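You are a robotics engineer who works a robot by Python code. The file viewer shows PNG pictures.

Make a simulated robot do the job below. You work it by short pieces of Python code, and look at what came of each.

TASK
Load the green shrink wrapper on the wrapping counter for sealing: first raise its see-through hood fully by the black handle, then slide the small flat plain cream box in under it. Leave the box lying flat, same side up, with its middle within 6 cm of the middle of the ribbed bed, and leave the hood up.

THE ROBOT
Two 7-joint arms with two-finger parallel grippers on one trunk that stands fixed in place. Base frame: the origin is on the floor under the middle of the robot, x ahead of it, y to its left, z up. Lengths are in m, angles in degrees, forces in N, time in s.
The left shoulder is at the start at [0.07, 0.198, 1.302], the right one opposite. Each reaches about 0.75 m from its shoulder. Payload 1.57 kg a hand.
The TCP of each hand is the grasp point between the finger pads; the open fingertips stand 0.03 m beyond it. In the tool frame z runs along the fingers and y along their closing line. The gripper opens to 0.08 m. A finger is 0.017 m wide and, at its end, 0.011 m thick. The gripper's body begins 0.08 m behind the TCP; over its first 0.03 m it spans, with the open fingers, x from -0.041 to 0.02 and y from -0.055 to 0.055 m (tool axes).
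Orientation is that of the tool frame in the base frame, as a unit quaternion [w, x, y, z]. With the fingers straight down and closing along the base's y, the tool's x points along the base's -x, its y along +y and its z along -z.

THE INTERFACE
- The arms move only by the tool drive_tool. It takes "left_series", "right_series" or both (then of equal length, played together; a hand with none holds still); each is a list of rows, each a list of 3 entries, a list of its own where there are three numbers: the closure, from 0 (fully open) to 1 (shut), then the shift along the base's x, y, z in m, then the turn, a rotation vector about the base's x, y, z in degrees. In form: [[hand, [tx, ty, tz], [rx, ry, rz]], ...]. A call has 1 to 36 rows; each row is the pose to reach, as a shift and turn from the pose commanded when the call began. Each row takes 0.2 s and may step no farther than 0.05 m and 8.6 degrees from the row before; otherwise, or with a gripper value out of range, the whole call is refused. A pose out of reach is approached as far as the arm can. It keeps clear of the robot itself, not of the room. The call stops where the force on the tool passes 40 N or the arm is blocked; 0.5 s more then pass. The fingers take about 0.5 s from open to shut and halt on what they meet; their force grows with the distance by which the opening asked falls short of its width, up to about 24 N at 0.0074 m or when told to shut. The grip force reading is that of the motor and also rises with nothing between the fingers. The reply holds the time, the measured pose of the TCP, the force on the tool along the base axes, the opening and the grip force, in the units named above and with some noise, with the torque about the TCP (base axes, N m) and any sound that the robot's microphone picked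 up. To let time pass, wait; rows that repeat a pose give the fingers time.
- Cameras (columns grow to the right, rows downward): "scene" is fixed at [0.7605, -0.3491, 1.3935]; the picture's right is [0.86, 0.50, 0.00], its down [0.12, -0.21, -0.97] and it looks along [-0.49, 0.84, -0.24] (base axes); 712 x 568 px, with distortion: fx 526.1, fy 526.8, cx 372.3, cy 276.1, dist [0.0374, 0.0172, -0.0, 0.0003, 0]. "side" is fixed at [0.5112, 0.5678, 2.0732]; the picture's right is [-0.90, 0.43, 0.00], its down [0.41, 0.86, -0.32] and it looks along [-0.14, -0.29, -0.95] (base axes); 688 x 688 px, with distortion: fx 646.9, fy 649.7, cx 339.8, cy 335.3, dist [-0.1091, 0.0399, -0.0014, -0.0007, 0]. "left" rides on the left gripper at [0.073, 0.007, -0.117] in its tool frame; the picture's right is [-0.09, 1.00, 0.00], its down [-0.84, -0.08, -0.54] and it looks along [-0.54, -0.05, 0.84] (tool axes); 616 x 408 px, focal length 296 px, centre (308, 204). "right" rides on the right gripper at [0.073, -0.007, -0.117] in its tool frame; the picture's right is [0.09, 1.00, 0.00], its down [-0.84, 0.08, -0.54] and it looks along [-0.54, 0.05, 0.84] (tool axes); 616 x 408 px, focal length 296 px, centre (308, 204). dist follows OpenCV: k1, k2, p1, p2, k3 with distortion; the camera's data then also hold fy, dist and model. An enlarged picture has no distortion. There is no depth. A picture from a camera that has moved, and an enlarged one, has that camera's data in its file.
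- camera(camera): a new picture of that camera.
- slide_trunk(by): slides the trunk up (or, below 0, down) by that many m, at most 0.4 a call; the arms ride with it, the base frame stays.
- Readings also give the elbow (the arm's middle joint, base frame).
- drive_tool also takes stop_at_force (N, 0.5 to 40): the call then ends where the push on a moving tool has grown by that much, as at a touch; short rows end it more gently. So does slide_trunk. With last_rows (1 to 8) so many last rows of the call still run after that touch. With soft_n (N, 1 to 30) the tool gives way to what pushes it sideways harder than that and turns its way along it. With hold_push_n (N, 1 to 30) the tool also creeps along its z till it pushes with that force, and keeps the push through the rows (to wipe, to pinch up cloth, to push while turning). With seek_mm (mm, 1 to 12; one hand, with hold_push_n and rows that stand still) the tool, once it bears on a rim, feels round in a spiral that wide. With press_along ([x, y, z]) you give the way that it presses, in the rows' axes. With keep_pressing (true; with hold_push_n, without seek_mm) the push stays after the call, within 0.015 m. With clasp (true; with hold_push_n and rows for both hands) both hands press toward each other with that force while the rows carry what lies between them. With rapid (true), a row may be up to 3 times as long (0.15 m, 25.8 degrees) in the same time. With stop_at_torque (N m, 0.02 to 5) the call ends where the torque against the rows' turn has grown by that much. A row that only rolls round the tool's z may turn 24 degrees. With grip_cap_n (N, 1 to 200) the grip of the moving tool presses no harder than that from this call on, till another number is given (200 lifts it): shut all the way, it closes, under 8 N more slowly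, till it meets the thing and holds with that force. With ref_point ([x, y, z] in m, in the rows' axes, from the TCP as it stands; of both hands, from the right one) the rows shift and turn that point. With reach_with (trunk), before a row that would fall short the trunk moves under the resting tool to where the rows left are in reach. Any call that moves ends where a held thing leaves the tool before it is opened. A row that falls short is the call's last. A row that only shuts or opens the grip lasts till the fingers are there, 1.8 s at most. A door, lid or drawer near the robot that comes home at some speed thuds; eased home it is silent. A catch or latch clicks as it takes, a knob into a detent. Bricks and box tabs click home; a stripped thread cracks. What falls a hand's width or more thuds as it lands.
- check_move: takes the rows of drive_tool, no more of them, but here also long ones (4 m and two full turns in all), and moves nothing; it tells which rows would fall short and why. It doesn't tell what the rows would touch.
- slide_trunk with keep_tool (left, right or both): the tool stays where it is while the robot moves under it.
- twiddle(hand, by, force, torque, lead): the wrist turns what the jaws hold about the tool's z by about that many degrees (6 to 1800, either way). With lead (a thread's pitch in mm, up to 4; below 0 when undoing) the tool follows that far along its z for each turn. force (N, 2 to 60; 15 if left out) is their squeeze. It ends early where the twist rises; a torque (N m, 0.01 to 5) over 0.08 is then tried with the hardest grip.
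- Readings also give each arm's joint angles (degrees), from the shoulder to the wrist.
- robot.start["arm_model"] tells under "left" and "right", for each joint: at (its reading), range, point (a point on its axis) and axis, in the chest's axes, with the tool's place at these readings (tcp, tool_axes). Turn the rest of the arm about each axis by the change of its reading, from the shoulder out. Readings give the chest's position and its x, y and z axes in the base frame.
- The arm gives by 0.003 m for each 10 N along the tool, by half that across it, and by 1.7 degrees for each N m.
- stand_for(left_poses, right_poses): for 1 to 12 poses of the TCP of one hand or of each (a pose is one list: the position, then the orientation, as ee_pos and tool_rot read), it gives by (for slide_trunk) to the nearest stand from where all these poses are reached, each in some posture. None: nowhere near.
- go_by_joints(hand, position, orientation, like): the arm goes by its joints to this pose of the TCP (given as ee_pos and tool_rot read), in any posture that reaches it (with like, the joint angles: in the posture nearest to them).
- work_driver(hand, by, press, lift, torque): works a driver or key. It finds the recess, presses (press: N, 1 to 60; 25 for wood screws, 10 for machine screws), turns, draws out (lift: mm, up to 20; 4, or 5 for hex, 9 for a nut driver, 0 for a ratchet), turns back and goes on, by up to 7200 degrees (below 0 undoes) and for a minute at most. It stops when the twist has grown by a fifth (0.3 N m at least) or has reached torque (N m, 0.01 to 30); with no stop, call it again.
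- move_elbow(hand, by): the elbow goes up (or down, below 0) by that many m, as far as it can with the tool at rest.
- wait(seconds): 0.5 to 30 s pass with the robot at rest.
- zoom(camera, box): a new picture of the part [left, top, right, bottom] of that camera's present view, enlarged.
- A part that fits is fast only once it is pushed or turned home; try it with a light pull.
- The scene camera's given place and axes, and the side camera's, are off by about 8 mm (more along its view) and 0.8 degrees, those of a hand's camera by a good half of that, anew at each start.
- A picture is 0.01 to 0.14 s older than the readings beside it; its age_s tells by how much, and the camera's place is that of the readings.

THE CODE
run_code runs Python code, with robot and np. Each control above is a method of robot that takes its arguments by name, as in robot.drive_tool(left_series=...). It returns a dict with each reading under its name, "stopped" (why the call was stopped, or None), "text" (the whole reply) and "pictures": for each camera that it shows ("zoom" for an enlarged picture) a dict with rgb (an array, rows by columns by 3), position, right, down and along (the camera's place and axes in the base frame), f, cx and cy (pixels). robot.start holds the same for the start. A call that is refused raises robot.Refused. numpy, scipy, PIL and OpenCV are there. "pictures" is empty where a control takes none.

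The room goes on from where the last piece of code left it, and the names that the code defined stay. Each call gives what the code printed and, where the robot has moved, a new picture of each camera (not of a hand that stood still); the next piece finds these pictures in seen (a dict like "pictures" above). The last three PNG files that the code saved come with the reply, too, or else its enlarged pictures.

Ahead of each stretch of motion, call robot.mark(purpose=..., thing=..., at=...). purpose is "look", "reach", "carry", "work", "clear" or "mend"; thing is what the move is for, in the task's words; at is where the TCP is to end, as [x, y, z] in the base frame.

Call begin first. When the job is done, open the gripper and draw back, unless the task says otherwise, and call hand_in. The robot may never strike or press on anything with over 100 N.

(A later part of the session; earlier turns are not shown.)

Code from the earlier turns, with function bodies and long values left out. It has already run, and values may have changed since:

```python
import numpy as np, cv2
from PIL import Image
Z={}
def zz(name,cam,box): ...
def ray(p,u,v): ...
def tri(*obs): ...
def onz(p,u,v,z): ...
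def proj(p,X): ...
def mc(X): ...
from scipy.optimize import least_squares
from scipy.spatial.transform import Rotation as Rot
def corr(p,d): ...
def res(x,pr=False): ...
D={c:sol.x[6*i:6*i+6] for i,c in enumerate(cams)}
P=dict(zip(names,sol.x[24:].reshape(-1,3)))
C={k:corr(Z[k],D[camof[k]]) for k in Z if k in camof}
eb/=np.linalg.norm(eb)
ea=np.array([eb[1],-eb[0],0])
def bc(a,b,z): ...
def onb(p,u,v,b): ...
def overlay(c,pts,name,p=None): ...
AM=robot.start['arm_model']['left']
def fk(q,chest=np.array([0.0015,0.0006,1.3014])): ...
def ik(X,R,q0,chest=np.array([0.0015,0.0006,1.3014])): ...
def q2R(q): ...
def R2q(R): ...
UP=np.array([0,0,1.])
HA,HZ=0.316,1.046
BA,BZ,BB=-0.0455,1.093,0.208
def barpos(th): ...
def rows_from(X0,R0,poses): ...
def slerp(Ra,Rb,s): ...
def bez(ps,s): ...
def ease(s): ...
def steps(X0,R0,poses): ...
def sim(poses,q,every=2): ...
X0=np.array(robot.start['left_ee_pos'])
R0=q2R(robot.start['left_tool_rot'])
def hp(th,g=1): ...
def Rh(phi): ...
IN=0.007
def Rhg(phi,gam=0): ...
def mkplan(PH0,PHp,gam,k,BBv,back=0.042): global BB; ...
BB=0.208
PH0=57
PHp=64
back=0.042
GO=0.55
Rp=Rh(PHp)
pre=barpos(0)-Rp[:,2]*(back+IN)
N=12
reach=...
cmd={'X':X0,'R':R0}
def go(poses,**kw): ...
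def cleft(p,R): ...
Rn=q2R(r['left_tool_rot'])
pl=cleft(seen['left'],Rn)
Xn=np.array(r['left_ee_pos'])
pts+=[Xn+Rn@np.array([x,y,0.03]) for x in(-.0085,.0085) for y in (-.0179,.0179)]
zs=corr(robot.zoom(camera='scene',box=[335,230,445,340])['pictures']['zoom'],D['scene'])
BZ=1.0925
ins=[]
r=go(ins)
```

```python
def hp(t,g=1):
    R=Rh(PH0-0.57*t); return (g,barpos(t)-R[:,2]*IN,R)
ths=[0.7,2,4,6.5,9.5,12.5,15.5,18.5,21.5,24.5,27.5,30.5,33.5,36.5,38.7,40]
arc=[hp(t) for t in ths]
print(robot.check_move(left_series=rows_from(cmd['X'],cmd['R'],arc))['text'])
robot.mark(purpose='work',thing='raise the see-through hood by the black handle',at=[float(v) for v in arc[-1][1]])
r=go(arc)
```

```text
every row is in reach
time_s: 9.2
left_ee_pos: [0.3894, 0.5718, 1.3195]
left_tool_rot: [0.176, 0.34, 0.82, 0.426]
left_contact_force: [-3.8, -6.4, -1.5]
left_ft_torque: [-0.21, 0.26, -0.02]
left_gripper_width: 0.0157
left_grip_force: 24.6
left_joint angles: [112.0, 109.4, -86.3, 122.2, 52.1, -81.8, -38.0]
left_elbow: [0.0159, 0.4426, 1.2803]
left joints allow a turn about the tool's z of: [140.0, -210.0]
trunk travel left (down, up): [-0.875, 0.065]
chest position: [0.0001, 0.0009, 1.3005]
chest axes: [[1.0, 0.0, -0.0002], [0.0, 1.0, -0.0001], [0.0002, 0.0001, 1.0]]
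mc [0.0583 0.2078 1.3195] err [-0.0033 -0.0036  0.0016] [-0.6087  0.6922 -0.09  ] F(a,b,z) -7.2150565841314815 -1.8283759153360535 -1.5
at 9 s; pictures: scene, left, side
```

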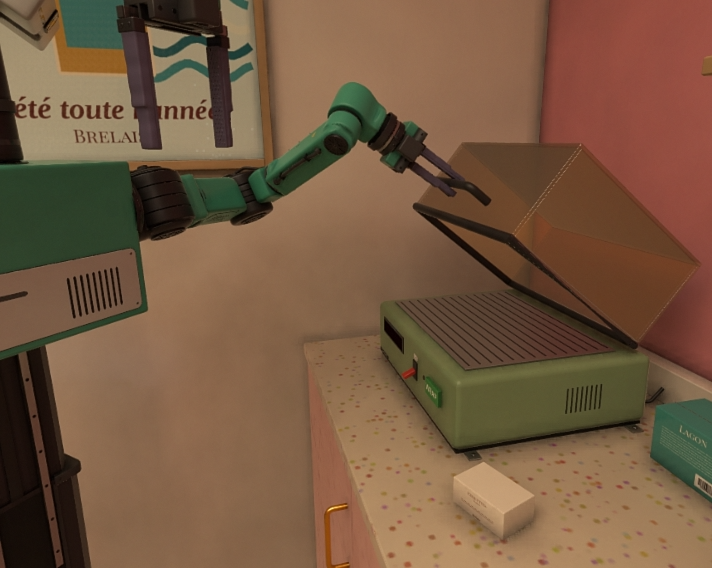

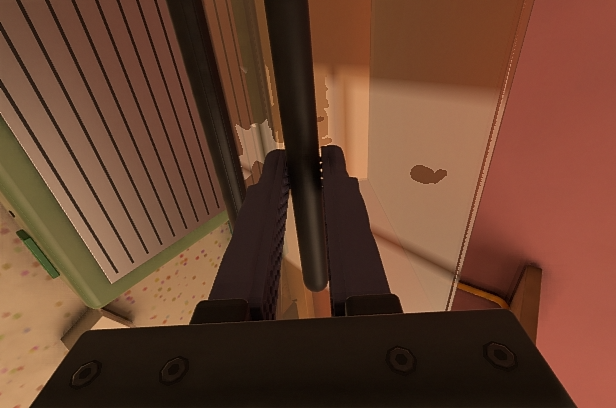

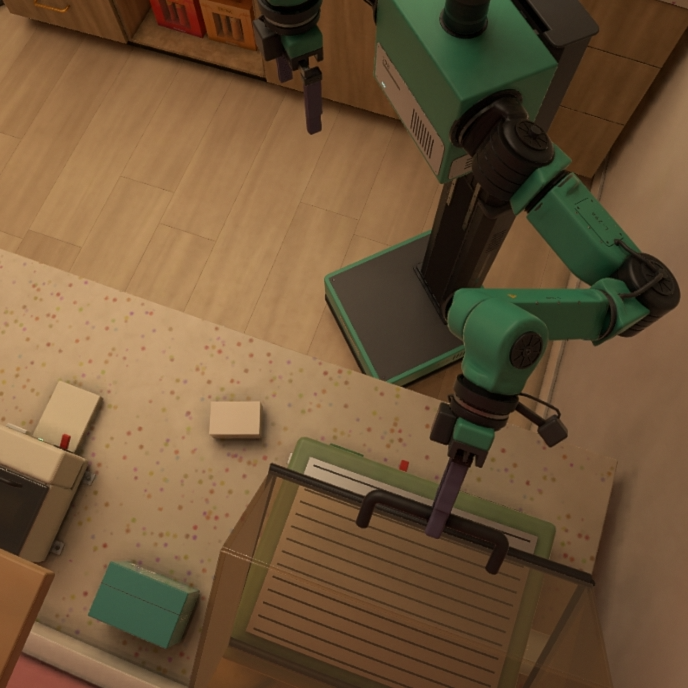

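```python
def zc(name,cam,box):
    p=robot.zoom(camera=cam,box=box)['pictures']['zoom']; C[name]=corr(p,D[cam]); return C[name]
def hood(a,b,z,th,HAv=None,HZv=None):
    ha=HA if HAv is None else HAv; hz=HZ if HZv is None else HZv
    t=np.radians(th); da,dz=a-ha,z-hz
    return bc(ha+da*np.cos(t)+dz*np.sin(t),b,hz-da*np.sin(t)+dz*np.cos(t))
HP=[(0,0,1.2165),(0,.417,1.2165),(.317,0,1.2165),(-.001,.129,1.093),(-.001,.287,1.093),(-.002,0,1.0366),(-.002,.417,1.0366),(.316,0,1.046)]
zc('h1','scene',[400,120,712,370]); zc('h2','side',[200,420,620,688])
overlay('h1',[hood(*p,40) for p in HP],'a.png'); overlay('h2',[hood(*p,40) for p in HP],'b.png')
zc('h3','scene',[590,310,670,374]); overlay('h3',[hood(*p,40) for p in HP],'c.png')
```

```text
at 9 s; pictures: a.png, b.png, c.png
```

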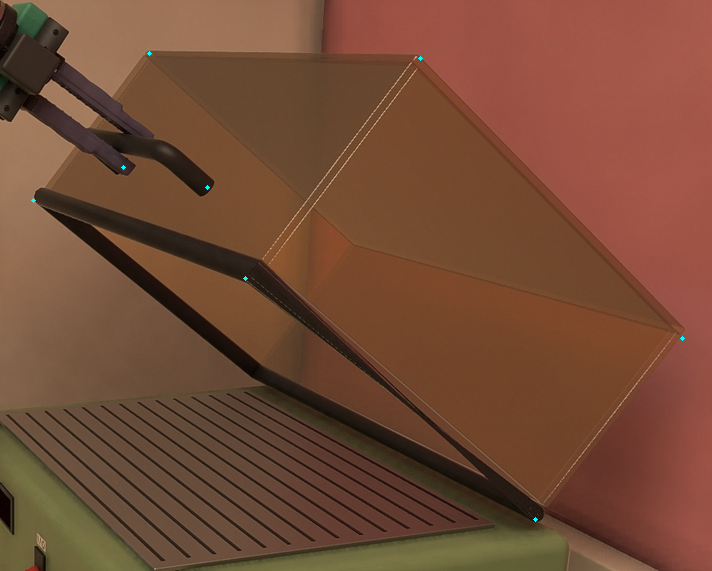

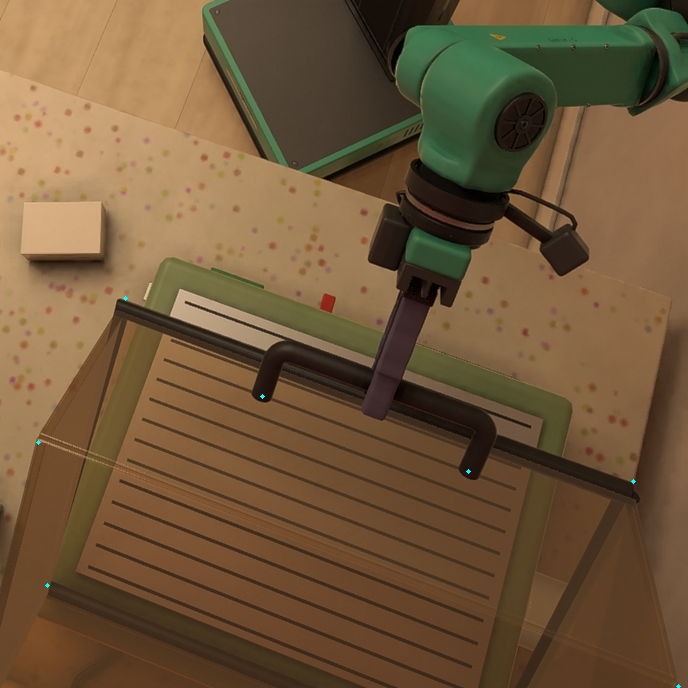

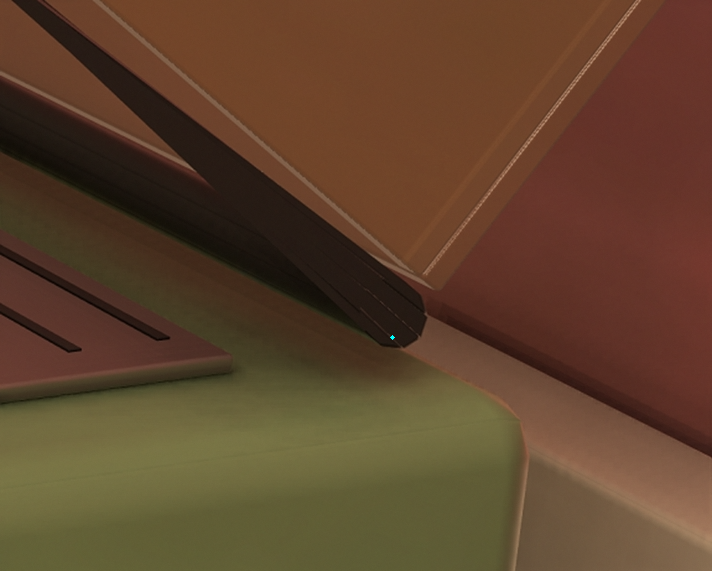

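```python
ob=[('h1',HP[0],417,56),('h1',HP[1],150,52),('h1',(.3172,-.0003,1.217),684,330),('h1',HP[3],208,187),('h2',HP[0],37,440),('h2',HP[3],263,397),('h2',HP[4],469,474)]
def f(x): return np.concatenate([proj(C[c],hood(*p,x[2],x[0],x[1]))-[u,v] for c,p,u,v in ob])
s=least_squares(f,[HA,HZ,40],x_scale=[.01,.01,1]); print(s.x,s.fun)
for t in (40,s.x[2],50,60,70,80):
    print(t,mc(barpos(t)),mc(hood(BA,BB,BZ,t,s.x[0],s.x[1])))
Xn=np.array(r['left_ee_pos']);Rn=q2R(r['left_tool_rot'])
print('bar in tool',Rn.T@(hood(BA,BB,BZ,s.x[2],s.x[0],s.x[1])-Xn))
```

```text
[ 0.3227  1.042  39.185 ] [ 2.3985 -0.2655 -2.0821 -0.208   1.7857  0.5703  0.0576 -0.1402  1.0281
  0.401  -0.8566 -0.7007 -1.0834 -2.2299]
40 [0.069 0.208 1.314] [0.0731 0.208  1.3173]
39.18499052099772 [0.0652 0.208  1.3104] [0.0692 0.208  1.3138]
50 [0.1193 0.208  1.3528] [0.1247 0.208  1.3565]
60 [0.1755 0.208  1.3823] [0.1823 0.208  1.3861]
70 [0.2361 0.208  1.4016] [0.2441 0.208  1.4053]
80 [0.299  0.208  1.4101] [0.3084 0.208  1.4134]
bar in tool [0.0002 0.0015 0.0122]
at 9 s; pictures: none, as the robot has not moved
```

```python
HA,HZ=0.3222,1.0422
def hp(t,g=1):
    R=Rh(34.2-0.57*(t-39.2)); return (g,barpos(t)-R[:,2]*np.interp(t,[39,48],[0.0075,0.010]),R)
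ths=np.arange(41,80.1,2)
arc=[hp(t) for t in ths]
print(steps(cmd['X'],cmd['R'],arc))
print(robot.check_move(left_series=rows_from(cmd['X'],cmd['R'],arc))['text'])
robot.mark(purpose='work',thing='raise the see-through hood fully by the black handle',at=[float(v) for v in hp(70)[1]])
r=go(arc,stop_at_force=11)
print(r['stopped'])
```

```text
[np.float64(0.01289961994128965), np.float64(1.140000000000009)]
every row is in reach
time_s: 10.9
left_ee_pos: [0.3987, 0.5805, 1.3315]
left_tool_rot: [0.183, 0.337, 0.813, 0.439]
left_contact_force: [-2.4, -2.3, -0.9]
left_ft_torque: [-0.15, 0.25, -0.05]
left_gripper_width: 0.0157
left_grip_force: 24.2
left_joint angles: [111.3, 107.2, -85.2, 119.1, 51.0, -80.2, -38.6]
left_elbow: [0.0278, 0.4448, 1.2896]
left joints allow a turn about the tool's z of: [140.0, -210.0]
trunk travel left (down, up): [-0.875, 0.065]
chest position: [0.0015, 0.0008, 1.3014]
chest axes: [[1.0, -0.0001, -0.0005], [0.0001, 1.0, -0.0007], [0.0005, 0.0007, 1.0]]
stopped in row 3 (left hand): the force on the tool changed by as much as was asked; the commanded pose now lies on the row's line, as far along as the tool got
mc [0.0711 0.2074 1.3315] err [-0.1553 -0.1566 -0.0832] [-15.4183  15.2848  -0.1776] F(a,b,z) -3.3232995943180357 0.07536449034907776 -0.9
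stopped in row 3 (left hand): the force on the tool changed by as much as was asked; the commanded pose now lies on the row's line, as far along as the tool got
at 11 s; pictures: scene, left, side
```

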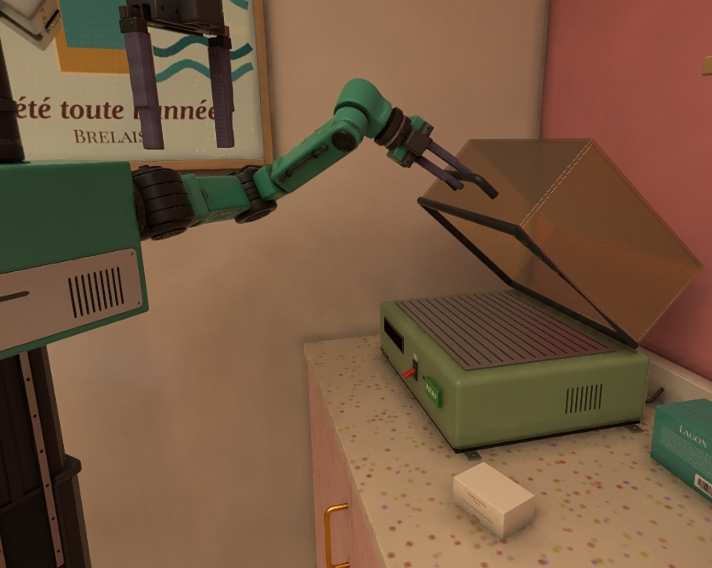

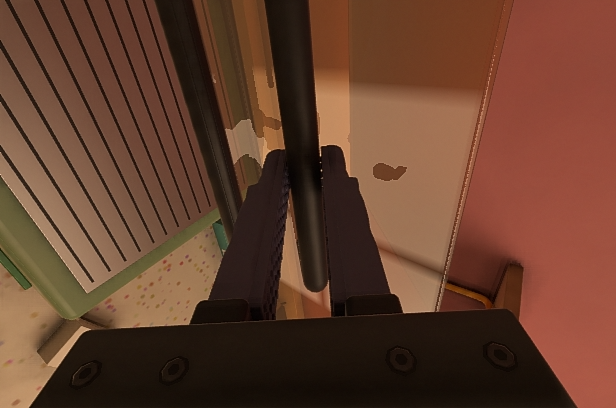

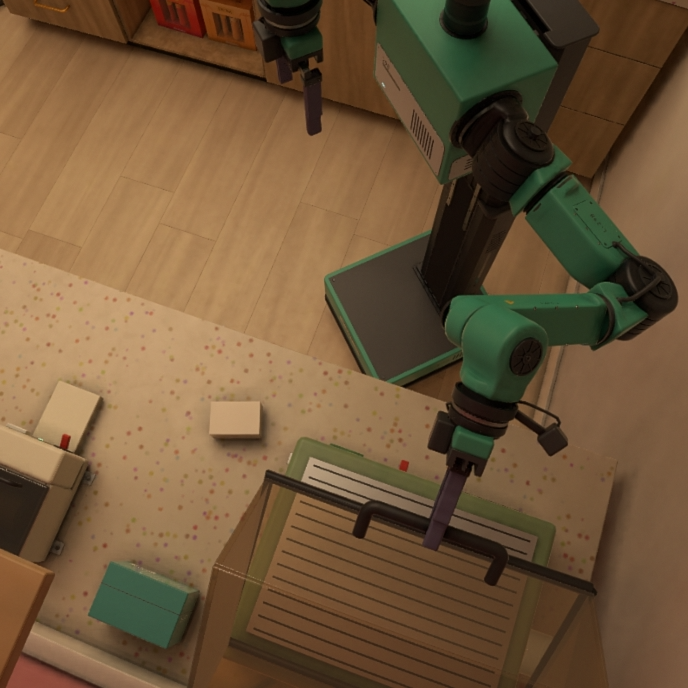

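```python
Xn=np.array(r['left_ee_pos']);Rn=q2R(r['left_tool_rot'])
for t in (41,42,43): print(t,Rn.T@(barpos(t)-Xn))
zc('h1','scene',[400,120,712,370]); overlay('h1',[hood(*p,42.2) for p in HP],'a.png')
zc('h3','scene',[560,200,712,380]); overlay('h3',[hood(*p,42.2) for p in HP],'b.png')
zc('h4','scene',[440,200,600,330]); overlay('h4',[hood(*p,42.2) for p in HP],'c.png')
```

```text
41 [ 0.0007 -0.0048  0.0111]
42 [0.0007 0.0014 0.0129]
43 [0.0007 0.0076 0.0148]
at 11 s; pictures: a.png, b.png, c.png
```

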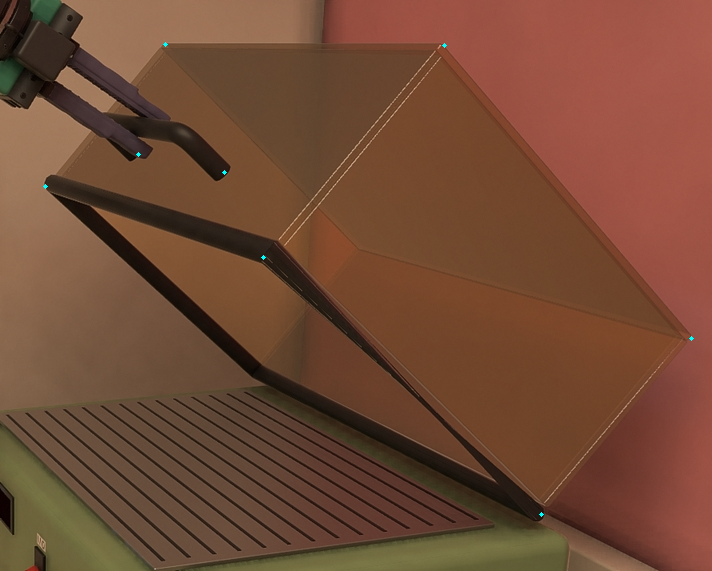

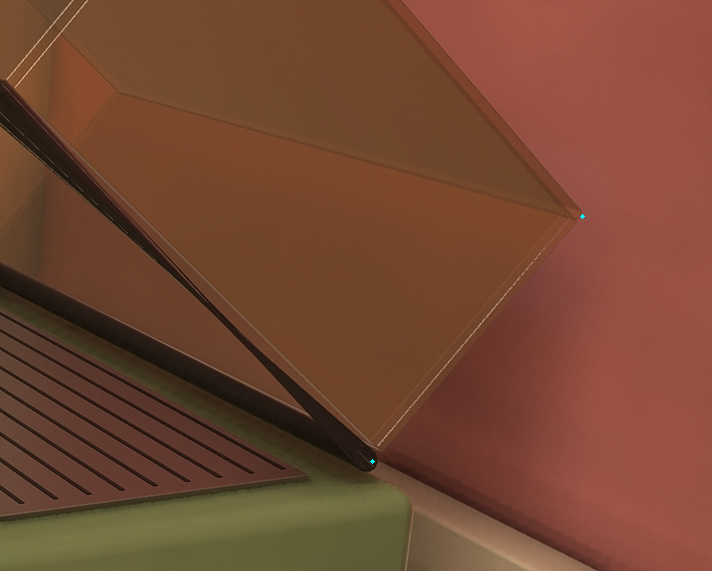

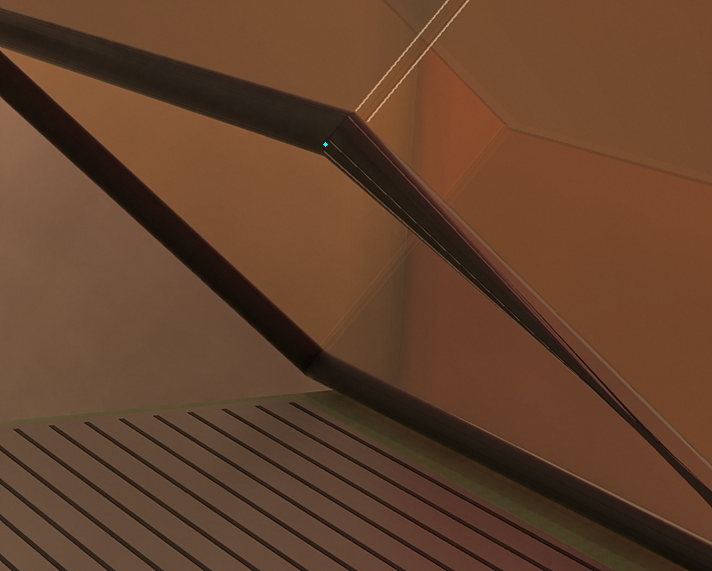

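```python
zc('w1','side',[10,590,150,688]); zc('w2','scene',[620,320,712,420]); zc('w3','side',[480,520,688,688])
```

```text
at 11 s; pictures: 052_zoom.png, 053_zoom.png, 054_zoom.png
```

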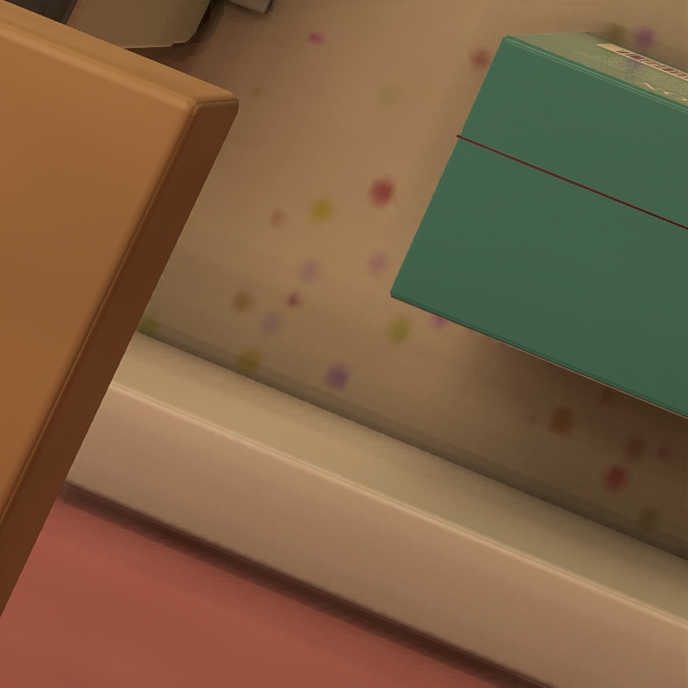

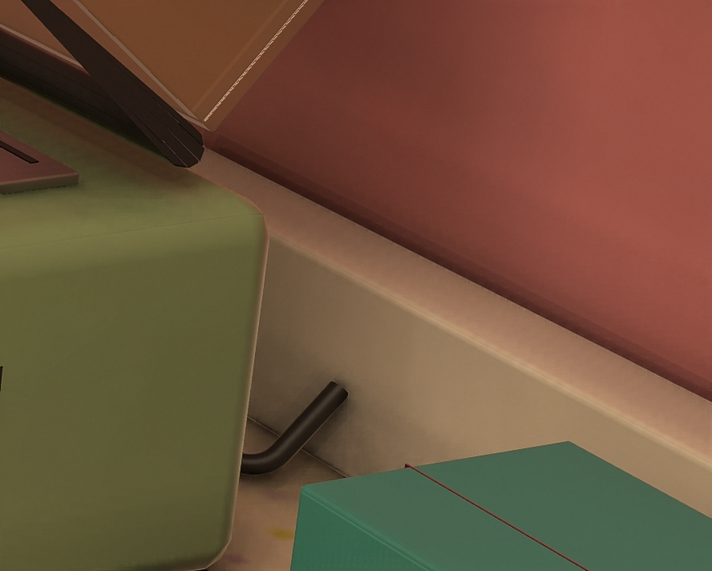

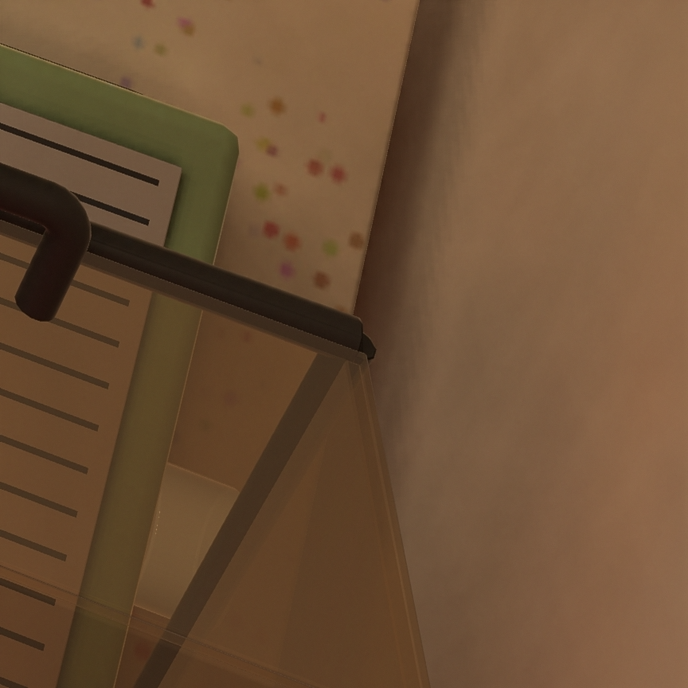

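```python
def line_az(*obs):
    A=[];b=[]
    for p,u,v in obs:
        oo,d=ray(p,u,v); m=mc(oo); n=np.array([d[2],-(d@ea)]); n/=np.linalg.norm(n); A.append(n); b.append(n@[m[0],m[2]])
    return np.linalg.lstsq(np.array(A),np.array(b),rcond=None)[0]
print('splash top back',line_az((C['w1'],68,482),(C['w1'],545,686),(C['w2'],204,147),(C['w2'],710,402)))
print('splash top front',line_az((C['w1'],114,383),(C['w1'],686,620),(C['w2'],272,238),(C['w2'],710,472)))
print('shape',mc(onz(C['w3'],168,463,0.95)),mc(onz(C['w3'],238,490,0.95)),mc(onz(C['w3'],135,607,0.95)))
p=zc('w4','side',[505,600,585,688])
im=p['rgb'].astype(float); im=np.clip((im-im.mean((0,1)))*3+128,0,255).astype(np.uint8); Image.fromarray(im).save('a.png')
im=Z['d4']['rgb'][500:688,440:628].astype(float); im=np.clip((im-im.mean((0,1)))*4+128,0,255).astype(np.uint8); Image.fromarray(im).resize((680,680),Image.BICUBIC).save('b.png')
```

```text
splash top back [0.4654 0.9732]
splash top front [0.433  0.9709]
shape [0.1561 0.4491 0.95  ] [0.1565 0.4863 0.95  ] [0.227  0.4494 0.95  ]
at 11 s; pictures: a.png, b.png
```

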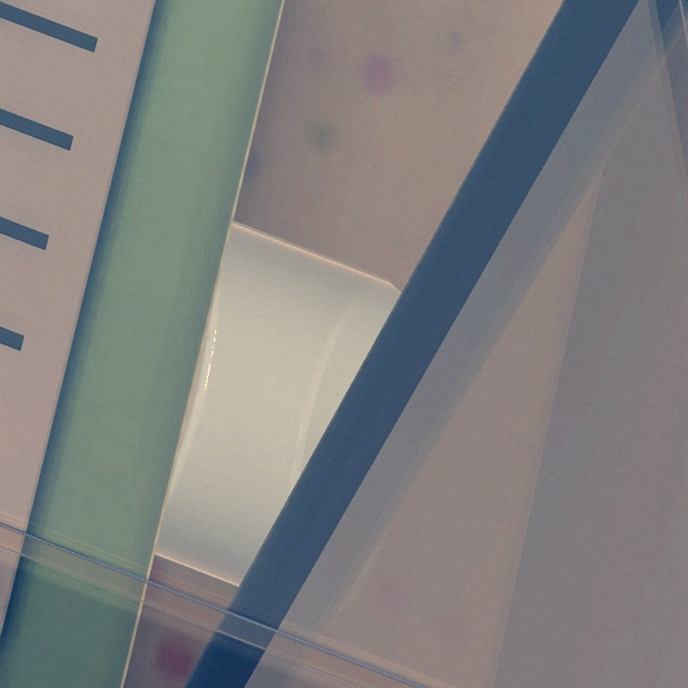

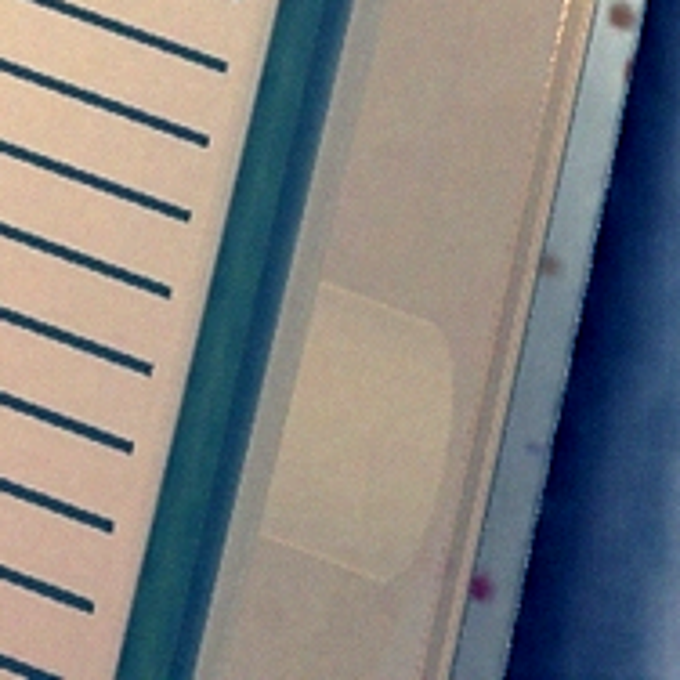

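```python
def hp(t,g=1):
    R=Rh(34.2-0.57*(t-39.2)); return (g,barpos(t)-R[:,2]*0.010,R)
t0=42.0
cmd['X'],cmd['R']=hp(t0)[1],hp(t0)[2]
ths=list(t0+0.2*np.arange(1,8))+[43.8,44.5]+list(np.arange(46,80.1,2))
arc=[hp(t) for t in ths]
r=go(arc,stop_at_force=17)
Xn=np.array(r['left_ee_pos']);Rn=q2R(r['left_tool_rot'])
tt=np.arange(35,85,0.05); e=[abs((Rn.T@(barpos(t)-Xn))[1]-0.0014) for t in tt]; th=tt[np.argmin(e)]; print('theta',th,Rn.T@(barpos(th)-Xn))
```

```text
time_s: 12.8
left_ee_pos: [0.3987, 0.5804, 1.3313]
left_tool_rot: [0.184, 0.335, 0.81, 0.445]
left_contact_force: [-2.9, -3.1, -1.3]
left_ft_torque: [-0.08, 0.23, 0.04]
left_gripper_width: 0.0157
left_grip_force: 24.4
left_joint angles: [110.5, 107.8, -85.2, 119.8, 50.0, -79.3, -37.9]
left_elbow: [0.0218, 0.4481, 1.2838]
left joints allow a turn about the tool's z of: [140.0, -210.0]
trunk travel left (down, up): [-0.875, 0.065]
chest position: [0.0016, 0.0008, 1.3014]
chest axes: [[1.0, -0.0001, -0.0005], [0.0001, 1.0, -0.0006], [0.0005, 0.0006, 1.0]]
stopped in row 7 (left hand): the force on the tool changed by as much as was asked; the commanded pose now lies on the row's line, as far along as the tool got
mc [0.071  0.2073 1.3313] err [-0.1598 -0.1613 -0.0836] [-15.2123  15.1796  -0.0151] F(a,b,z) -4.242834564842527 -0.13548009218157342 -1.3
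theta 41.9999999999996 [0.0007 0.0014 0.0129]
at 13 s; pictures: scene, side
```

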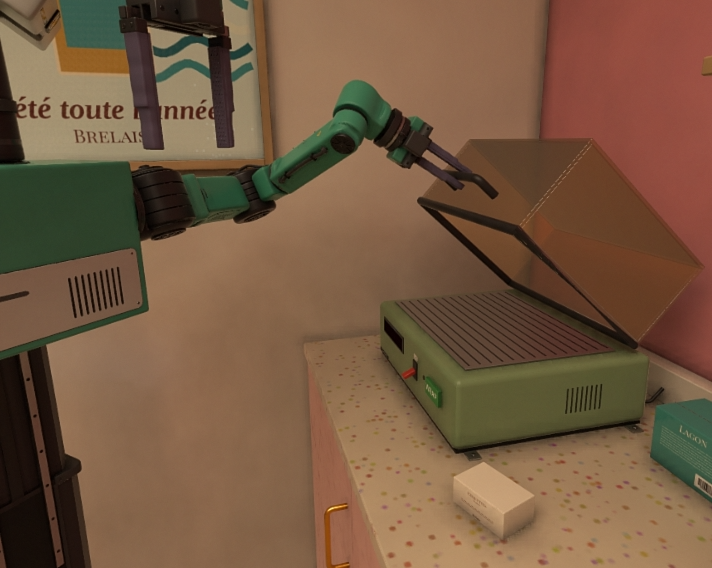

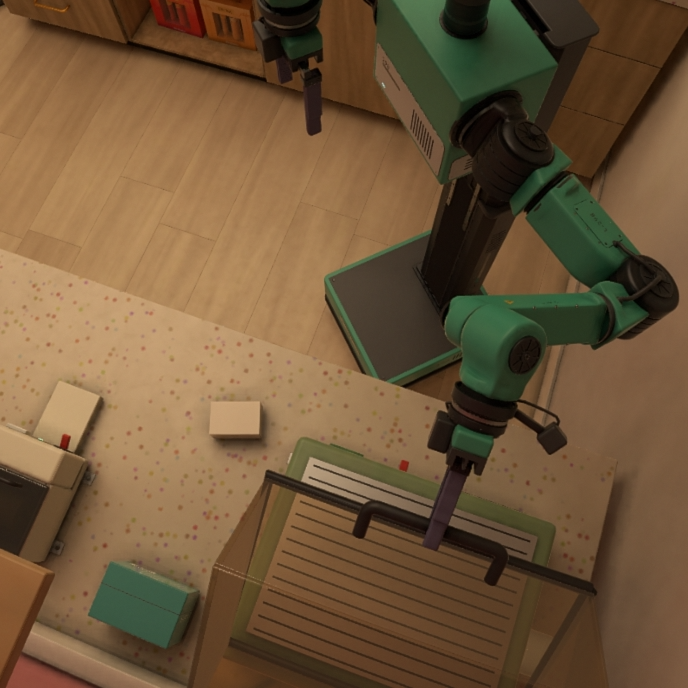

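```python
robot.mark(purpose='clear',thing='black handle of the hood',at=[float(v) for v in cmd['X']-cmd['R'][:,2]*0.05])
r=go([(0.5,cmd['X'],cmd['R'])])
zc('h1b','scene',[400,120,712,370]); overlay('h1b',[hood(*p,42.2) for p in HP],'a.png')
Xn=np.array(r['left_ee_pos']);Rn=q2R(r['left_tool_rot'])
def boxpts(lo_,hi_,n=2):
    g=np.meshgrid(*[np.linspace(a,b,n) for a,b in zip(lo_,hi_)]); return np.stack([x.ravel() for x in g],1)
def ring(z,rad,n=16): t=np.linspace(0,2*np.pi,n,endpoint=False); return np.c_[rad*np.cos(t),rad*np.sin(t),np.full(n,z)]
cv=np.array([-.54,-.05,.84]);cr=np.array([-.09,1,0]);cd=np.array([-.84,-.08,-.54])
camP=np.array([.073,.007,-.117])+boxpts([-.016,-.016,-.032],[.016,.016,0])@np.array([cr,cd,cv])
tp=np.vstack([camP,boxpts([-.048,-.02,-.125],[-.015,.02,-.085]),ring(-.14,.037),[[0,0,-.21]]])
zc('g1','side',[410,290,610,490]); overlay('g1',Xn+tp@Rn.T,'b.png')
zc('g2','scene',[320,65,500,210]); overlay('g2',Xn+tp@Rn.T,'c.png')
```

```text
time_s: 14.6
left_ee_pos: [0.398, 0.5816, 1.3308]
left_tool_rot: [0.182, 0.336, 0.81, 0.445]
left_contact_force: [0.6, -0.1, -0.2]
left_mean force: [0.39, -0.35, 0.17]
left_ft_torque: [0.02, 0.02, -0.01]
left_gripper_width: 0.0397
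left_grip_force: 0.1
left_joint angles: [110.5, 108.0, -84.9, 120.2, 50.1, -79.6, -37.9]
left_elbow: [0.0225, 0.4447, 1.2886]
left joints allow a turn about the tool's z of: [140.0, -210.0]
trunk travel left (down, up): [-0.875, 0.065]
chest position: [0.0019, 0.0028, 1.3003]
chest axes: [[1.0, 0.0001, -0.0016], [-0.0001, 1.0, -0.0017], [0.0016, 0.0017, 1.0]]
mc [0.0713 0.2086 1.3308] err [-0.0007  0.0012 -0.0005] [0.0978 0.2366 0.0092] F(a,b,z) 0.35285991264790206 -0.4954693553047604 -0.2
at 15 s; pictures: scene, left, side, a.png, b.png, c.png
```

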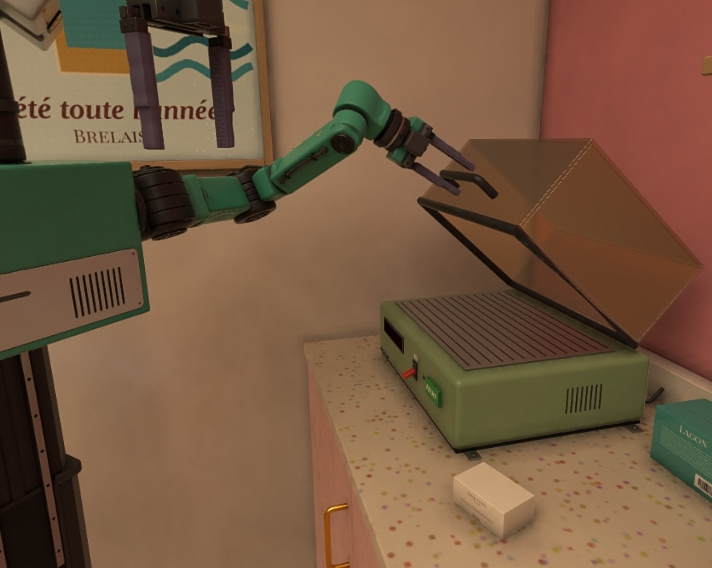

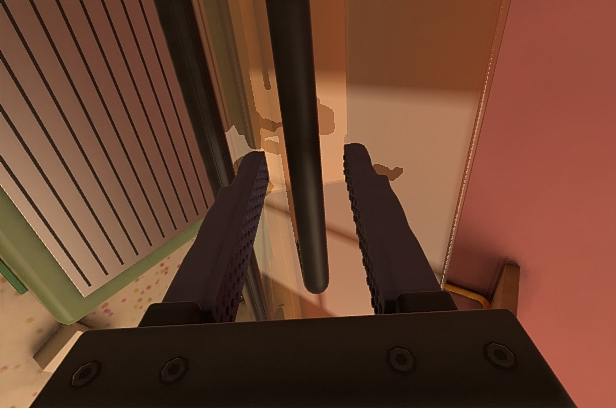

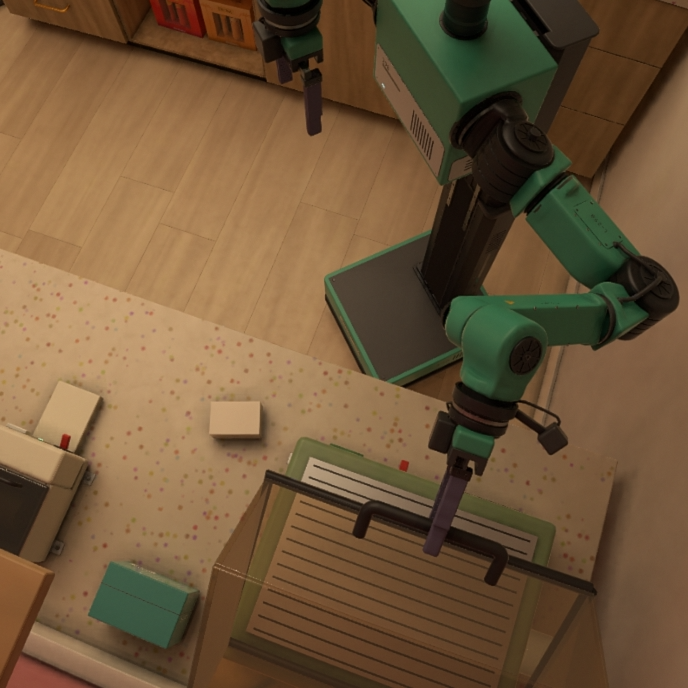

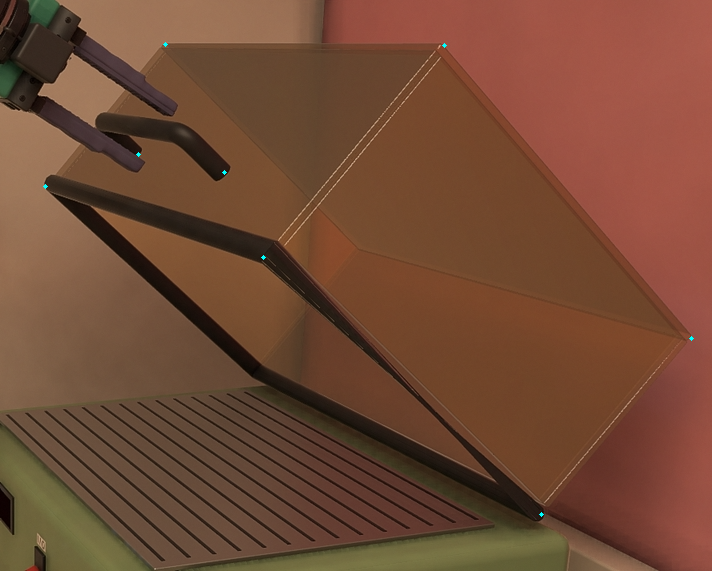

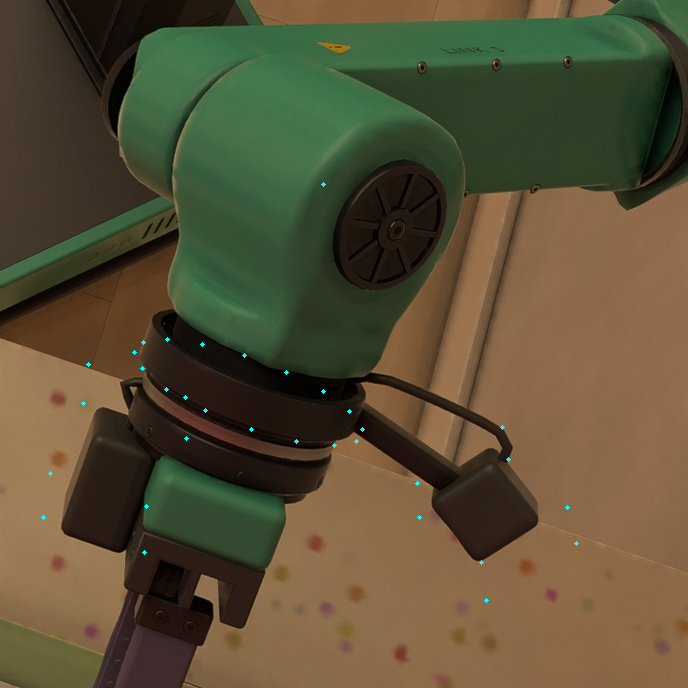

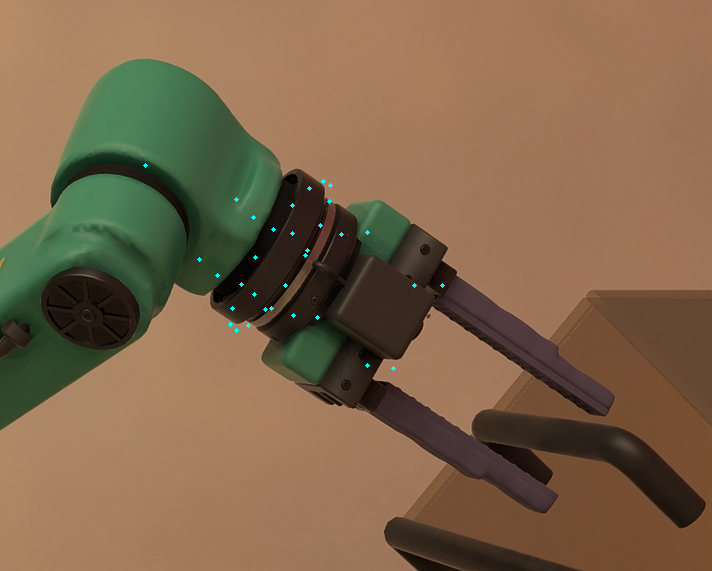

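```python
bcen=np.mean([P[k] for k in('bA','bB','bC','bD')],0); 
dl=(P['bD']-P['bA']+P['bC']-P['bB'])/2; dw=(P['bB']-P['bA']+P['bC']-P['bD'])/2
print('box',bcen,np.linalg.norm(dl),np.linalg.norm(dw),np.degrees(np.arctan2(dl[1],dl[0])),np.degrees(np.arctan2(dw[1],dw[0]))-90)
HB=-25.1; ZC=0.902; ZBED=1.036; PHB=47
def Rb(head,phi):
    h=np.array([np.cos(np.radians(head)),np.sin(np.radians(head)),0]);p=np.radians(phi)
    z=h*np.cos(p)-UP*np.sin(p); y=np.cross(UP,h); return np.c_[np.cross(y,z),y,z]
hb=np.array([np.cos(np.radians(HB)),np.sin(np.radians(HB)),0])
GH=0.034; GB=0.008
Xg=np.array([bcen[0],bcen[1],ZC+GH])-hb*GB; Rg=Rb(HB,PHB)
def fkj(q):
    T=np.eye(4);out=[]
    for i in range(7):
        p=np.array(AM['point'][i]);out.append((T[:3,:3]@p+T[:3,3]+[.0015,.0006,1.3014],T[:3,:3]@np.array(AM['axis'][i])))
        R=Rot.from_rotvec(np.array(AM['axis'][i])*np.radians(q[i]-AM['at'][i])).as_matrix()
        M=np.eye(4);M[:3,:3]=R;M[:3,3]=p-R@p;T=T@M
    return out
def dbox(p,lo_,hi_): 
    d=np.maximum(np.array(lo_)-p,p-np.array(hi_)); return np.linalg.norm(np.maximum(d,0))+min(d.max(),0)
def dseg(p,a,b): t=np.clip((p-a)@(b-a)/((b-a)@(b-a)),0,1); return np.linalg.norm(p-a-t*(b-a))
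def unhood(m):
    t=np.radians(-42.1); da,dz=m[0]-HA,m[2]-HZ
    return np.array([HA+da*np.cos(t)+dz*np.sin(t),m[1],HZ-da*np.sin(t)+dz*np.cos(t)])
def dist_env(X):
    m=mc(X); h=unhood(m)
    body=min(dbox(m,[-.012,-.01,.9],[.345,.427,1.031]),dbox(m,[.019,.019,1.0],[.299,.397,1.0365]),dbox(m,[-.03,.035,.955],[0,.105,1.0]),dbox(m,[-.045,.14,.96],[0,.17,1.0]))
    hd=min(dbox(h,[-.004,-.003,1.034],[.012,.42,1.217]),dbox(h,[0,-.004,1.034],[.32,.012,1.217]),dbox(h,[0,.405,1.034],[.32,.421,1.217]),dbox(h,[0,0,1.21],[.32,.417,1.217]),dseg(h,np.array([BA,.129,BZ]),np.array([BA,.287,BZ]))-.008,dseg(h,np.array([BA,.129,BZ]),np.array([0,.129,BZ]))-.008)
    return body,hd,m[2]-ZC
def clear(g,X,R,q):
    w=0.04*(1-g); sph={}
    sph['fing']=[(X+R@p,0) for s in(-1,1) for p in boxpts([-.0085,s*w,-.08],[.0085,s*(w+.012),.03],3)]
    sph['body']=[(X+R@p,0) for p in boxpts([-.043,-.055,-.125],[.02,.055,-.08],3)]+[(X+R@p,0) for p in ring(-.15,.038)]
    sph['cam']=[(X+R@p,0) for p in camP]
    J=fkj(q); wc,ax=J[5]; e=J[3][0]
    sph['wrist']=[(wc,.05),(wc+ax*.055,.045)]
    sph['fore']=[((wc+ax*.055)*(1-s)+e*s,.042) for s in np.linspace(.1,1,7)]
    out={}
    for k,v in sph.items():
        d=np.array([np.array(dist_env(p))-rr for p,rr in v]).min(0); out[k]=d
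    return out
def sim2(poses,q,every=1):
    for i,(g,X,R) in enumerate(poses):
        q,e=ik(X,R,q); c=clear(g,X,R,q)
        if i%every==0 or i==len(poses)-1:
            kb=min(c,key=lambda k:c[k][0]);kh=min(c,key=lambda k:c[k][1])
            print(i,np.round(q),round(e,1),'tcp',np.round(mc(X),3),'mach %s %.3f hood %s %.3f cnt %.3f'%(kb,c[kb][0],kh,c[kh][1],min(v[2] for v in c.values())),'elb',np.round(mc(fk(q)[2][3]),2))
    return q
Xs,Rs=cmd['X'],cmd['R']; zs_=Rs[:,2]
Xpre=Xg+UP*0.06-hb*0.012
def path_to_box(N=26):
    out=[(0.5,Xs-zs_*0.012,Rs),(0.5,Xs-zs_*0.032,Rs)]
    A=Xs-zs_*0.032
    for i in range(1,N+1):
        u=i/N; s=u+0.5*u*u*(1-u)*1.5
        X=bez([A,A-zs_*0.085,bc(-0.02,-0.10,1.25),Xpre],s)
        sr=ease((u-0.03)/0.9)
        out.append((0.5*(1-np.clip((u-0.2)/0.4,0,1)),X,slerp(Rs,Rg,sr)))
    return out
tobox=path_to_box(20); print(steps(Xs,Rs,tobox))
qn=np.array(r['left_joint angles'])
q=sim2(tobox,qn,2)
down=[(0,Xpre+(Xg-Xpre)*s,Rg) for s in(.33,.66,1)]
q=sim2(down,q)
AP=0.155
Xp=bc(AP-GB,0.208,ZBED+GH); Rpl=Rb(45.08,PHB)
def carry_path(Xg,Xp,N=20,lift=0.016):
    out=[]
    top=Xp[2]+lift
    for i in range(1,N+1):
        u=i/N; s=ease(u)
        X=bez([Xg,Xg*[1,1,0]+UP*(top+0.04),bc(-0.01,-0.10,top+0.04),bc(-0.0,0.12,top),bc(0.04,0.208,top+0.002),Xp+UP*lift],s)
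        sr=ease((s-0.2)/0.65)
        out.append((1,X,Rb(HB+(45.08-HB)*sr,PHB)))
    return out
carry=carry_path(Xg,Xp); print(steps(Xg,Rg,carry))
q=sim2(carry+[(0,Xp,Rpl)],q)
print(robot.check_move(left_series=rows_from(Xs,Rs,tobox+down+carry[1::2]))['text'])
```

```text
box [0.586  0.2782 0.9417] 0.08862364002249826 0.05865859155576471 -25.179189035558547 -24.985648115409916
[np.float64(0.038594719514052224), np.float64(4.652823839019893)]
0 [111. 108. -84. 121.  51. -81. -38.] 0.0 tcp [0.061 0.207 1.338] mach fing 0.258 hood fing 0.011 cnt 0.342 elb [-0.29  0.38  1.29]
2 [113. 109. -81. 126.  54. -87. -38.] 0.0 tcp [0.033 0.205 1.354] mach fing 0.274 hood fing 0.023 cnt 0.341 elb [-0.3   0.38  1.28]
4 [115. 107. -79. 127.  60. -92. -33.] 0.0 tcp [0.015 0.185 1.356] mach fing 0.275 hood fing 0.034 cnt 0.344 elb [-0.29  0.38  1.29]
6 [115. 103. -79. 129.  65. -95. -24.] 0.0 tcp [0.    0.146 1.343] mach fing 0.261 hood fing 0.035 cnt 0.350 elb [-0.28  0.37  1.29]
8 [113.  99. -83. 130.  69. -92. -13.] 0.0 tcp [-0.01   0.093  1.314] mach fing 0.232 hood fing 0.044 cnt 0.357 elb [-0.26  0.36  1.3 ]
10 [110.  94. -87. 129.  70. -84.  -2.] 0.0 tcp [-0.016  0.035  1.272] mach fing 0.192 hood fing 0.040 cnt 0.320 elb [-0.25  0.34  1.31]
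12 [104.  89. -93. 127.  69. -72.   7.] 0.0 tcp [-0.018 -0.02   1.218] mach fing 0.146 hood fing 0.054 cnt 0.268 elb [-0.23  0.32  1.31]
14 [ 97.  84. -98. 122.  66. -58.  14.] 0.0 tcp [-0.019 -0.064  1.158] mach fing 0.119 hood body 0.078 cnt 0.213 elb [-0.22  0.31  1.31]
16 [  90.   79. -102.  115.   64.  -44.   19.] 0.0 tcp [-0.019 -0.095  1.099] mach fing 0.091 hood body 0.089 cnt 0.160 elb [-0.21  0.29  1.3 ]
18 [  84.   75. -105.  108.   64.  -31.   20.] 0.0 tcp [-0.018 -0.112  1.047] mach cam 0.052 hood wrist 0.107 cnt 0.114 elb [-0.2   0.27  1.29]
20 [  79.   71. -107.  102.   65.  -23.   20.] 0.0 tcp [-0.018 -0.119  1.008] mach cam 0.029 hood wrist 0.119 cnt 0.078 elb [-0.2   0.26  1.27]
21 [  78.   70. -107.  100.   63.  -21.   22.] 0.0 tcp [-0.018 -0.12   0.996] mach cam 0.028 hood wrist 0.126 cnt 0.066 elb [-0.2   0.25  1.27]
0 [  75.   67. -107.   96.   61.  -18.   24.] 0.0 tcp [-0.016 -0.124  0.976] mach body 0.017 hood wrist 0.137 cnt 0.046 elb [-0.2   0.24  1.26]
1 [  71.   64. -107.   92.   59.  -15.   25.] 0.0 tcp [-0.015 -0.127  0.956] mach body 0.006 hood wrist 0.150 cnt 0.027 elb [-0.19  0.23  1.25]
2 [  68.   61. -106.   88.   57.  -13.   26.] 0.0 tcp [-0.013 -0.131  0.936] mach body 0.009 hood wrist 0.164 cnt 0.006 elb [-0.19  0.22  1.24]
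[np.float64(0.03614316382327681), np.float64(8.400891140676068)]
0 [  72.   64. -107.   92.   60.  -16.   24.] 0.0 tcp [-0.013 -0.131  0.962] mach body 0.012 hood wrist 0.145 cnt 0.032 elb [-0.19  0.23  1.25]
1 [  76.   67. -106.   97.   64.  -20.   21.] 0.0 tcp [-0.013 -0.13   0.989] mach cam 0.024 hood wrist 0.126 cnt 0.060 elb [-0.19  0.24  1.27]
2 [  80.   70. -105.  101.   68.  -24.   18.] 0.0 tcp [-0.013 -0.126  1.017] mach cam 0.025 hood wrist 0.110 cnt 0.087 elb [-0.2   0.25  1.28]
3 [  83.   73. -104.  104.   72.  -28.   15.] 0.0 tcp [-0.012 -0.12   1.042] mach cam 0.040 hood wrist 0.098 cnt 0.112 elb [-0.2   0.26  1.28]
4 [  85.   76. -102.  107.   75.  -32.   13.] 0.0 tcp [-0.012 -0.109  1.063] mach cam 0.058 hood wrist 0.091 cnt 0.133 elb [-0.21  0.28  1.29]
5 [  86.   80. -102.  111.   71.  -34.   19.] 0.0 tcp [-0.01  -0.093  1.079] mach cam 0.076 hood body 0.081 cnt 0.149 elb [-0.21  0.29  1.29]
6 [  86.   85. -101.  115.   66.  -36.   26.] 0.0 tcp [-0.008 -0.072  1.09 ] mach fing 0.075 hood body 0.075 cnt 0.160 elb [-0.22  0.31  1.29]
7 [  86.   89. -101.  119.   59.  -39.   35.] 0.0 tcp [-0.005 -0.045  1.097] mach fing 0.055 hood body 0.076 cnt 0.167 elb [-0.24  0.33  1.3 ]
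8 [  86.   94. -102.  123.   53.  -41.   44.] 0.0 tcp [-0.001 -0.014  1.1  ] mach fing 0.042 hood body 0.080 cnt 0.170 elb [-0.25  0.34  1.3 ]
9 [  86.   99. -103.  125.   47.  -43.   52.] 0.0 tcp [0.005 0.021 1.1  ] mach fing 0.036 hood body 0.082 cnt 0.171 elb [-0.26  0.36  1.3 ]
10 [  86.  103. -104.  126.   42.  -46.   59.] 0.0 tcp [0.013 0.056 1.099] mach fing 0.035 hood body 0.085 cnt 0.169 elb [-0.28  0.37  1.3 ]
11 [  86.  106. -105.  126.   39.  -48.   65.] 0.0 tcp [0.022 0.09  1.096] mach fing 0.032 hood body 0.087 cnt 0.166 elb [-0.29  0.38  1.3 ]
12 [  86.  107. -106.  124.   38.  -50.   70.] 0.0 tcp [0.034 0.122 1.093] mach fing 0.029 hood body 0.086 cnt 0.164 elb [-0.29  0.38  1.3 ]
13 [  86.  108. -106.  121.   37.  -51.   73.] 0.0 tcp [0.048 0.149 1.091] mach fing 0.027 hood body 0.082 cnt 0.161 elb [-0.29  0.38  1.3 ]
14 [  86.  107. -106.  118.   38.  -52.   75.] 0.0 tcp [0.063 0.171 1.089] mach fing 0.025 hood body 0.077 cnt 0.159 elb [-0.29  0.38  1.3 ]
15 [  87.  105. -106.  113.   39.  -52.   76.] 0.0 tcp [0.08  0.187 1.088] mach fing 0.024 hood body 0.067 cnt 0.158 elb [-0.29  0.37  1.3 ]
16 [  87.  104. -106.  108.   41.  -50.   73.] 0.0 tcp [0.098 0.198 1.087] mach fing 0.023 hood body 0.056 cnt 0.157 elb [-0.28  0.37  1.3 ]
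17 [  87.  101. -106.  103.   44.  -48.   70.] 0.0 tcp [0.115 0.204 1.087] mach fing 0.022 hood body 0.044 cnt 0.157 elb [-0.27  0.36  1.3 ]
18 [  87.   98. -106.   97.   47.  -46.   67.] 0.0 tcp [0.132 0.207 1.086] mach fing 0.022 hood body 0.036 cnt 0.157 elb [-0.26  0.35  1.3 ]
19 [  87.   95. -106.   93.   49.  -45.   65.] 0.0 tcp [0.147 0.208 1.086] mach fing 0.022 hood wrist 0.022 cnt 0.156 elb [-0.25  0.35  1.29]
20 [  86.   94. -108.   91.   47.  -42.   68.] 0.0 tcp [0.147 0.208 1.07 ] mach fing 0.006 hood wrist 0.027 cnt 0.140 elb [-0.25  0.34  1.29]
every row is in reach
at 15 s; pictures: scene, side
```

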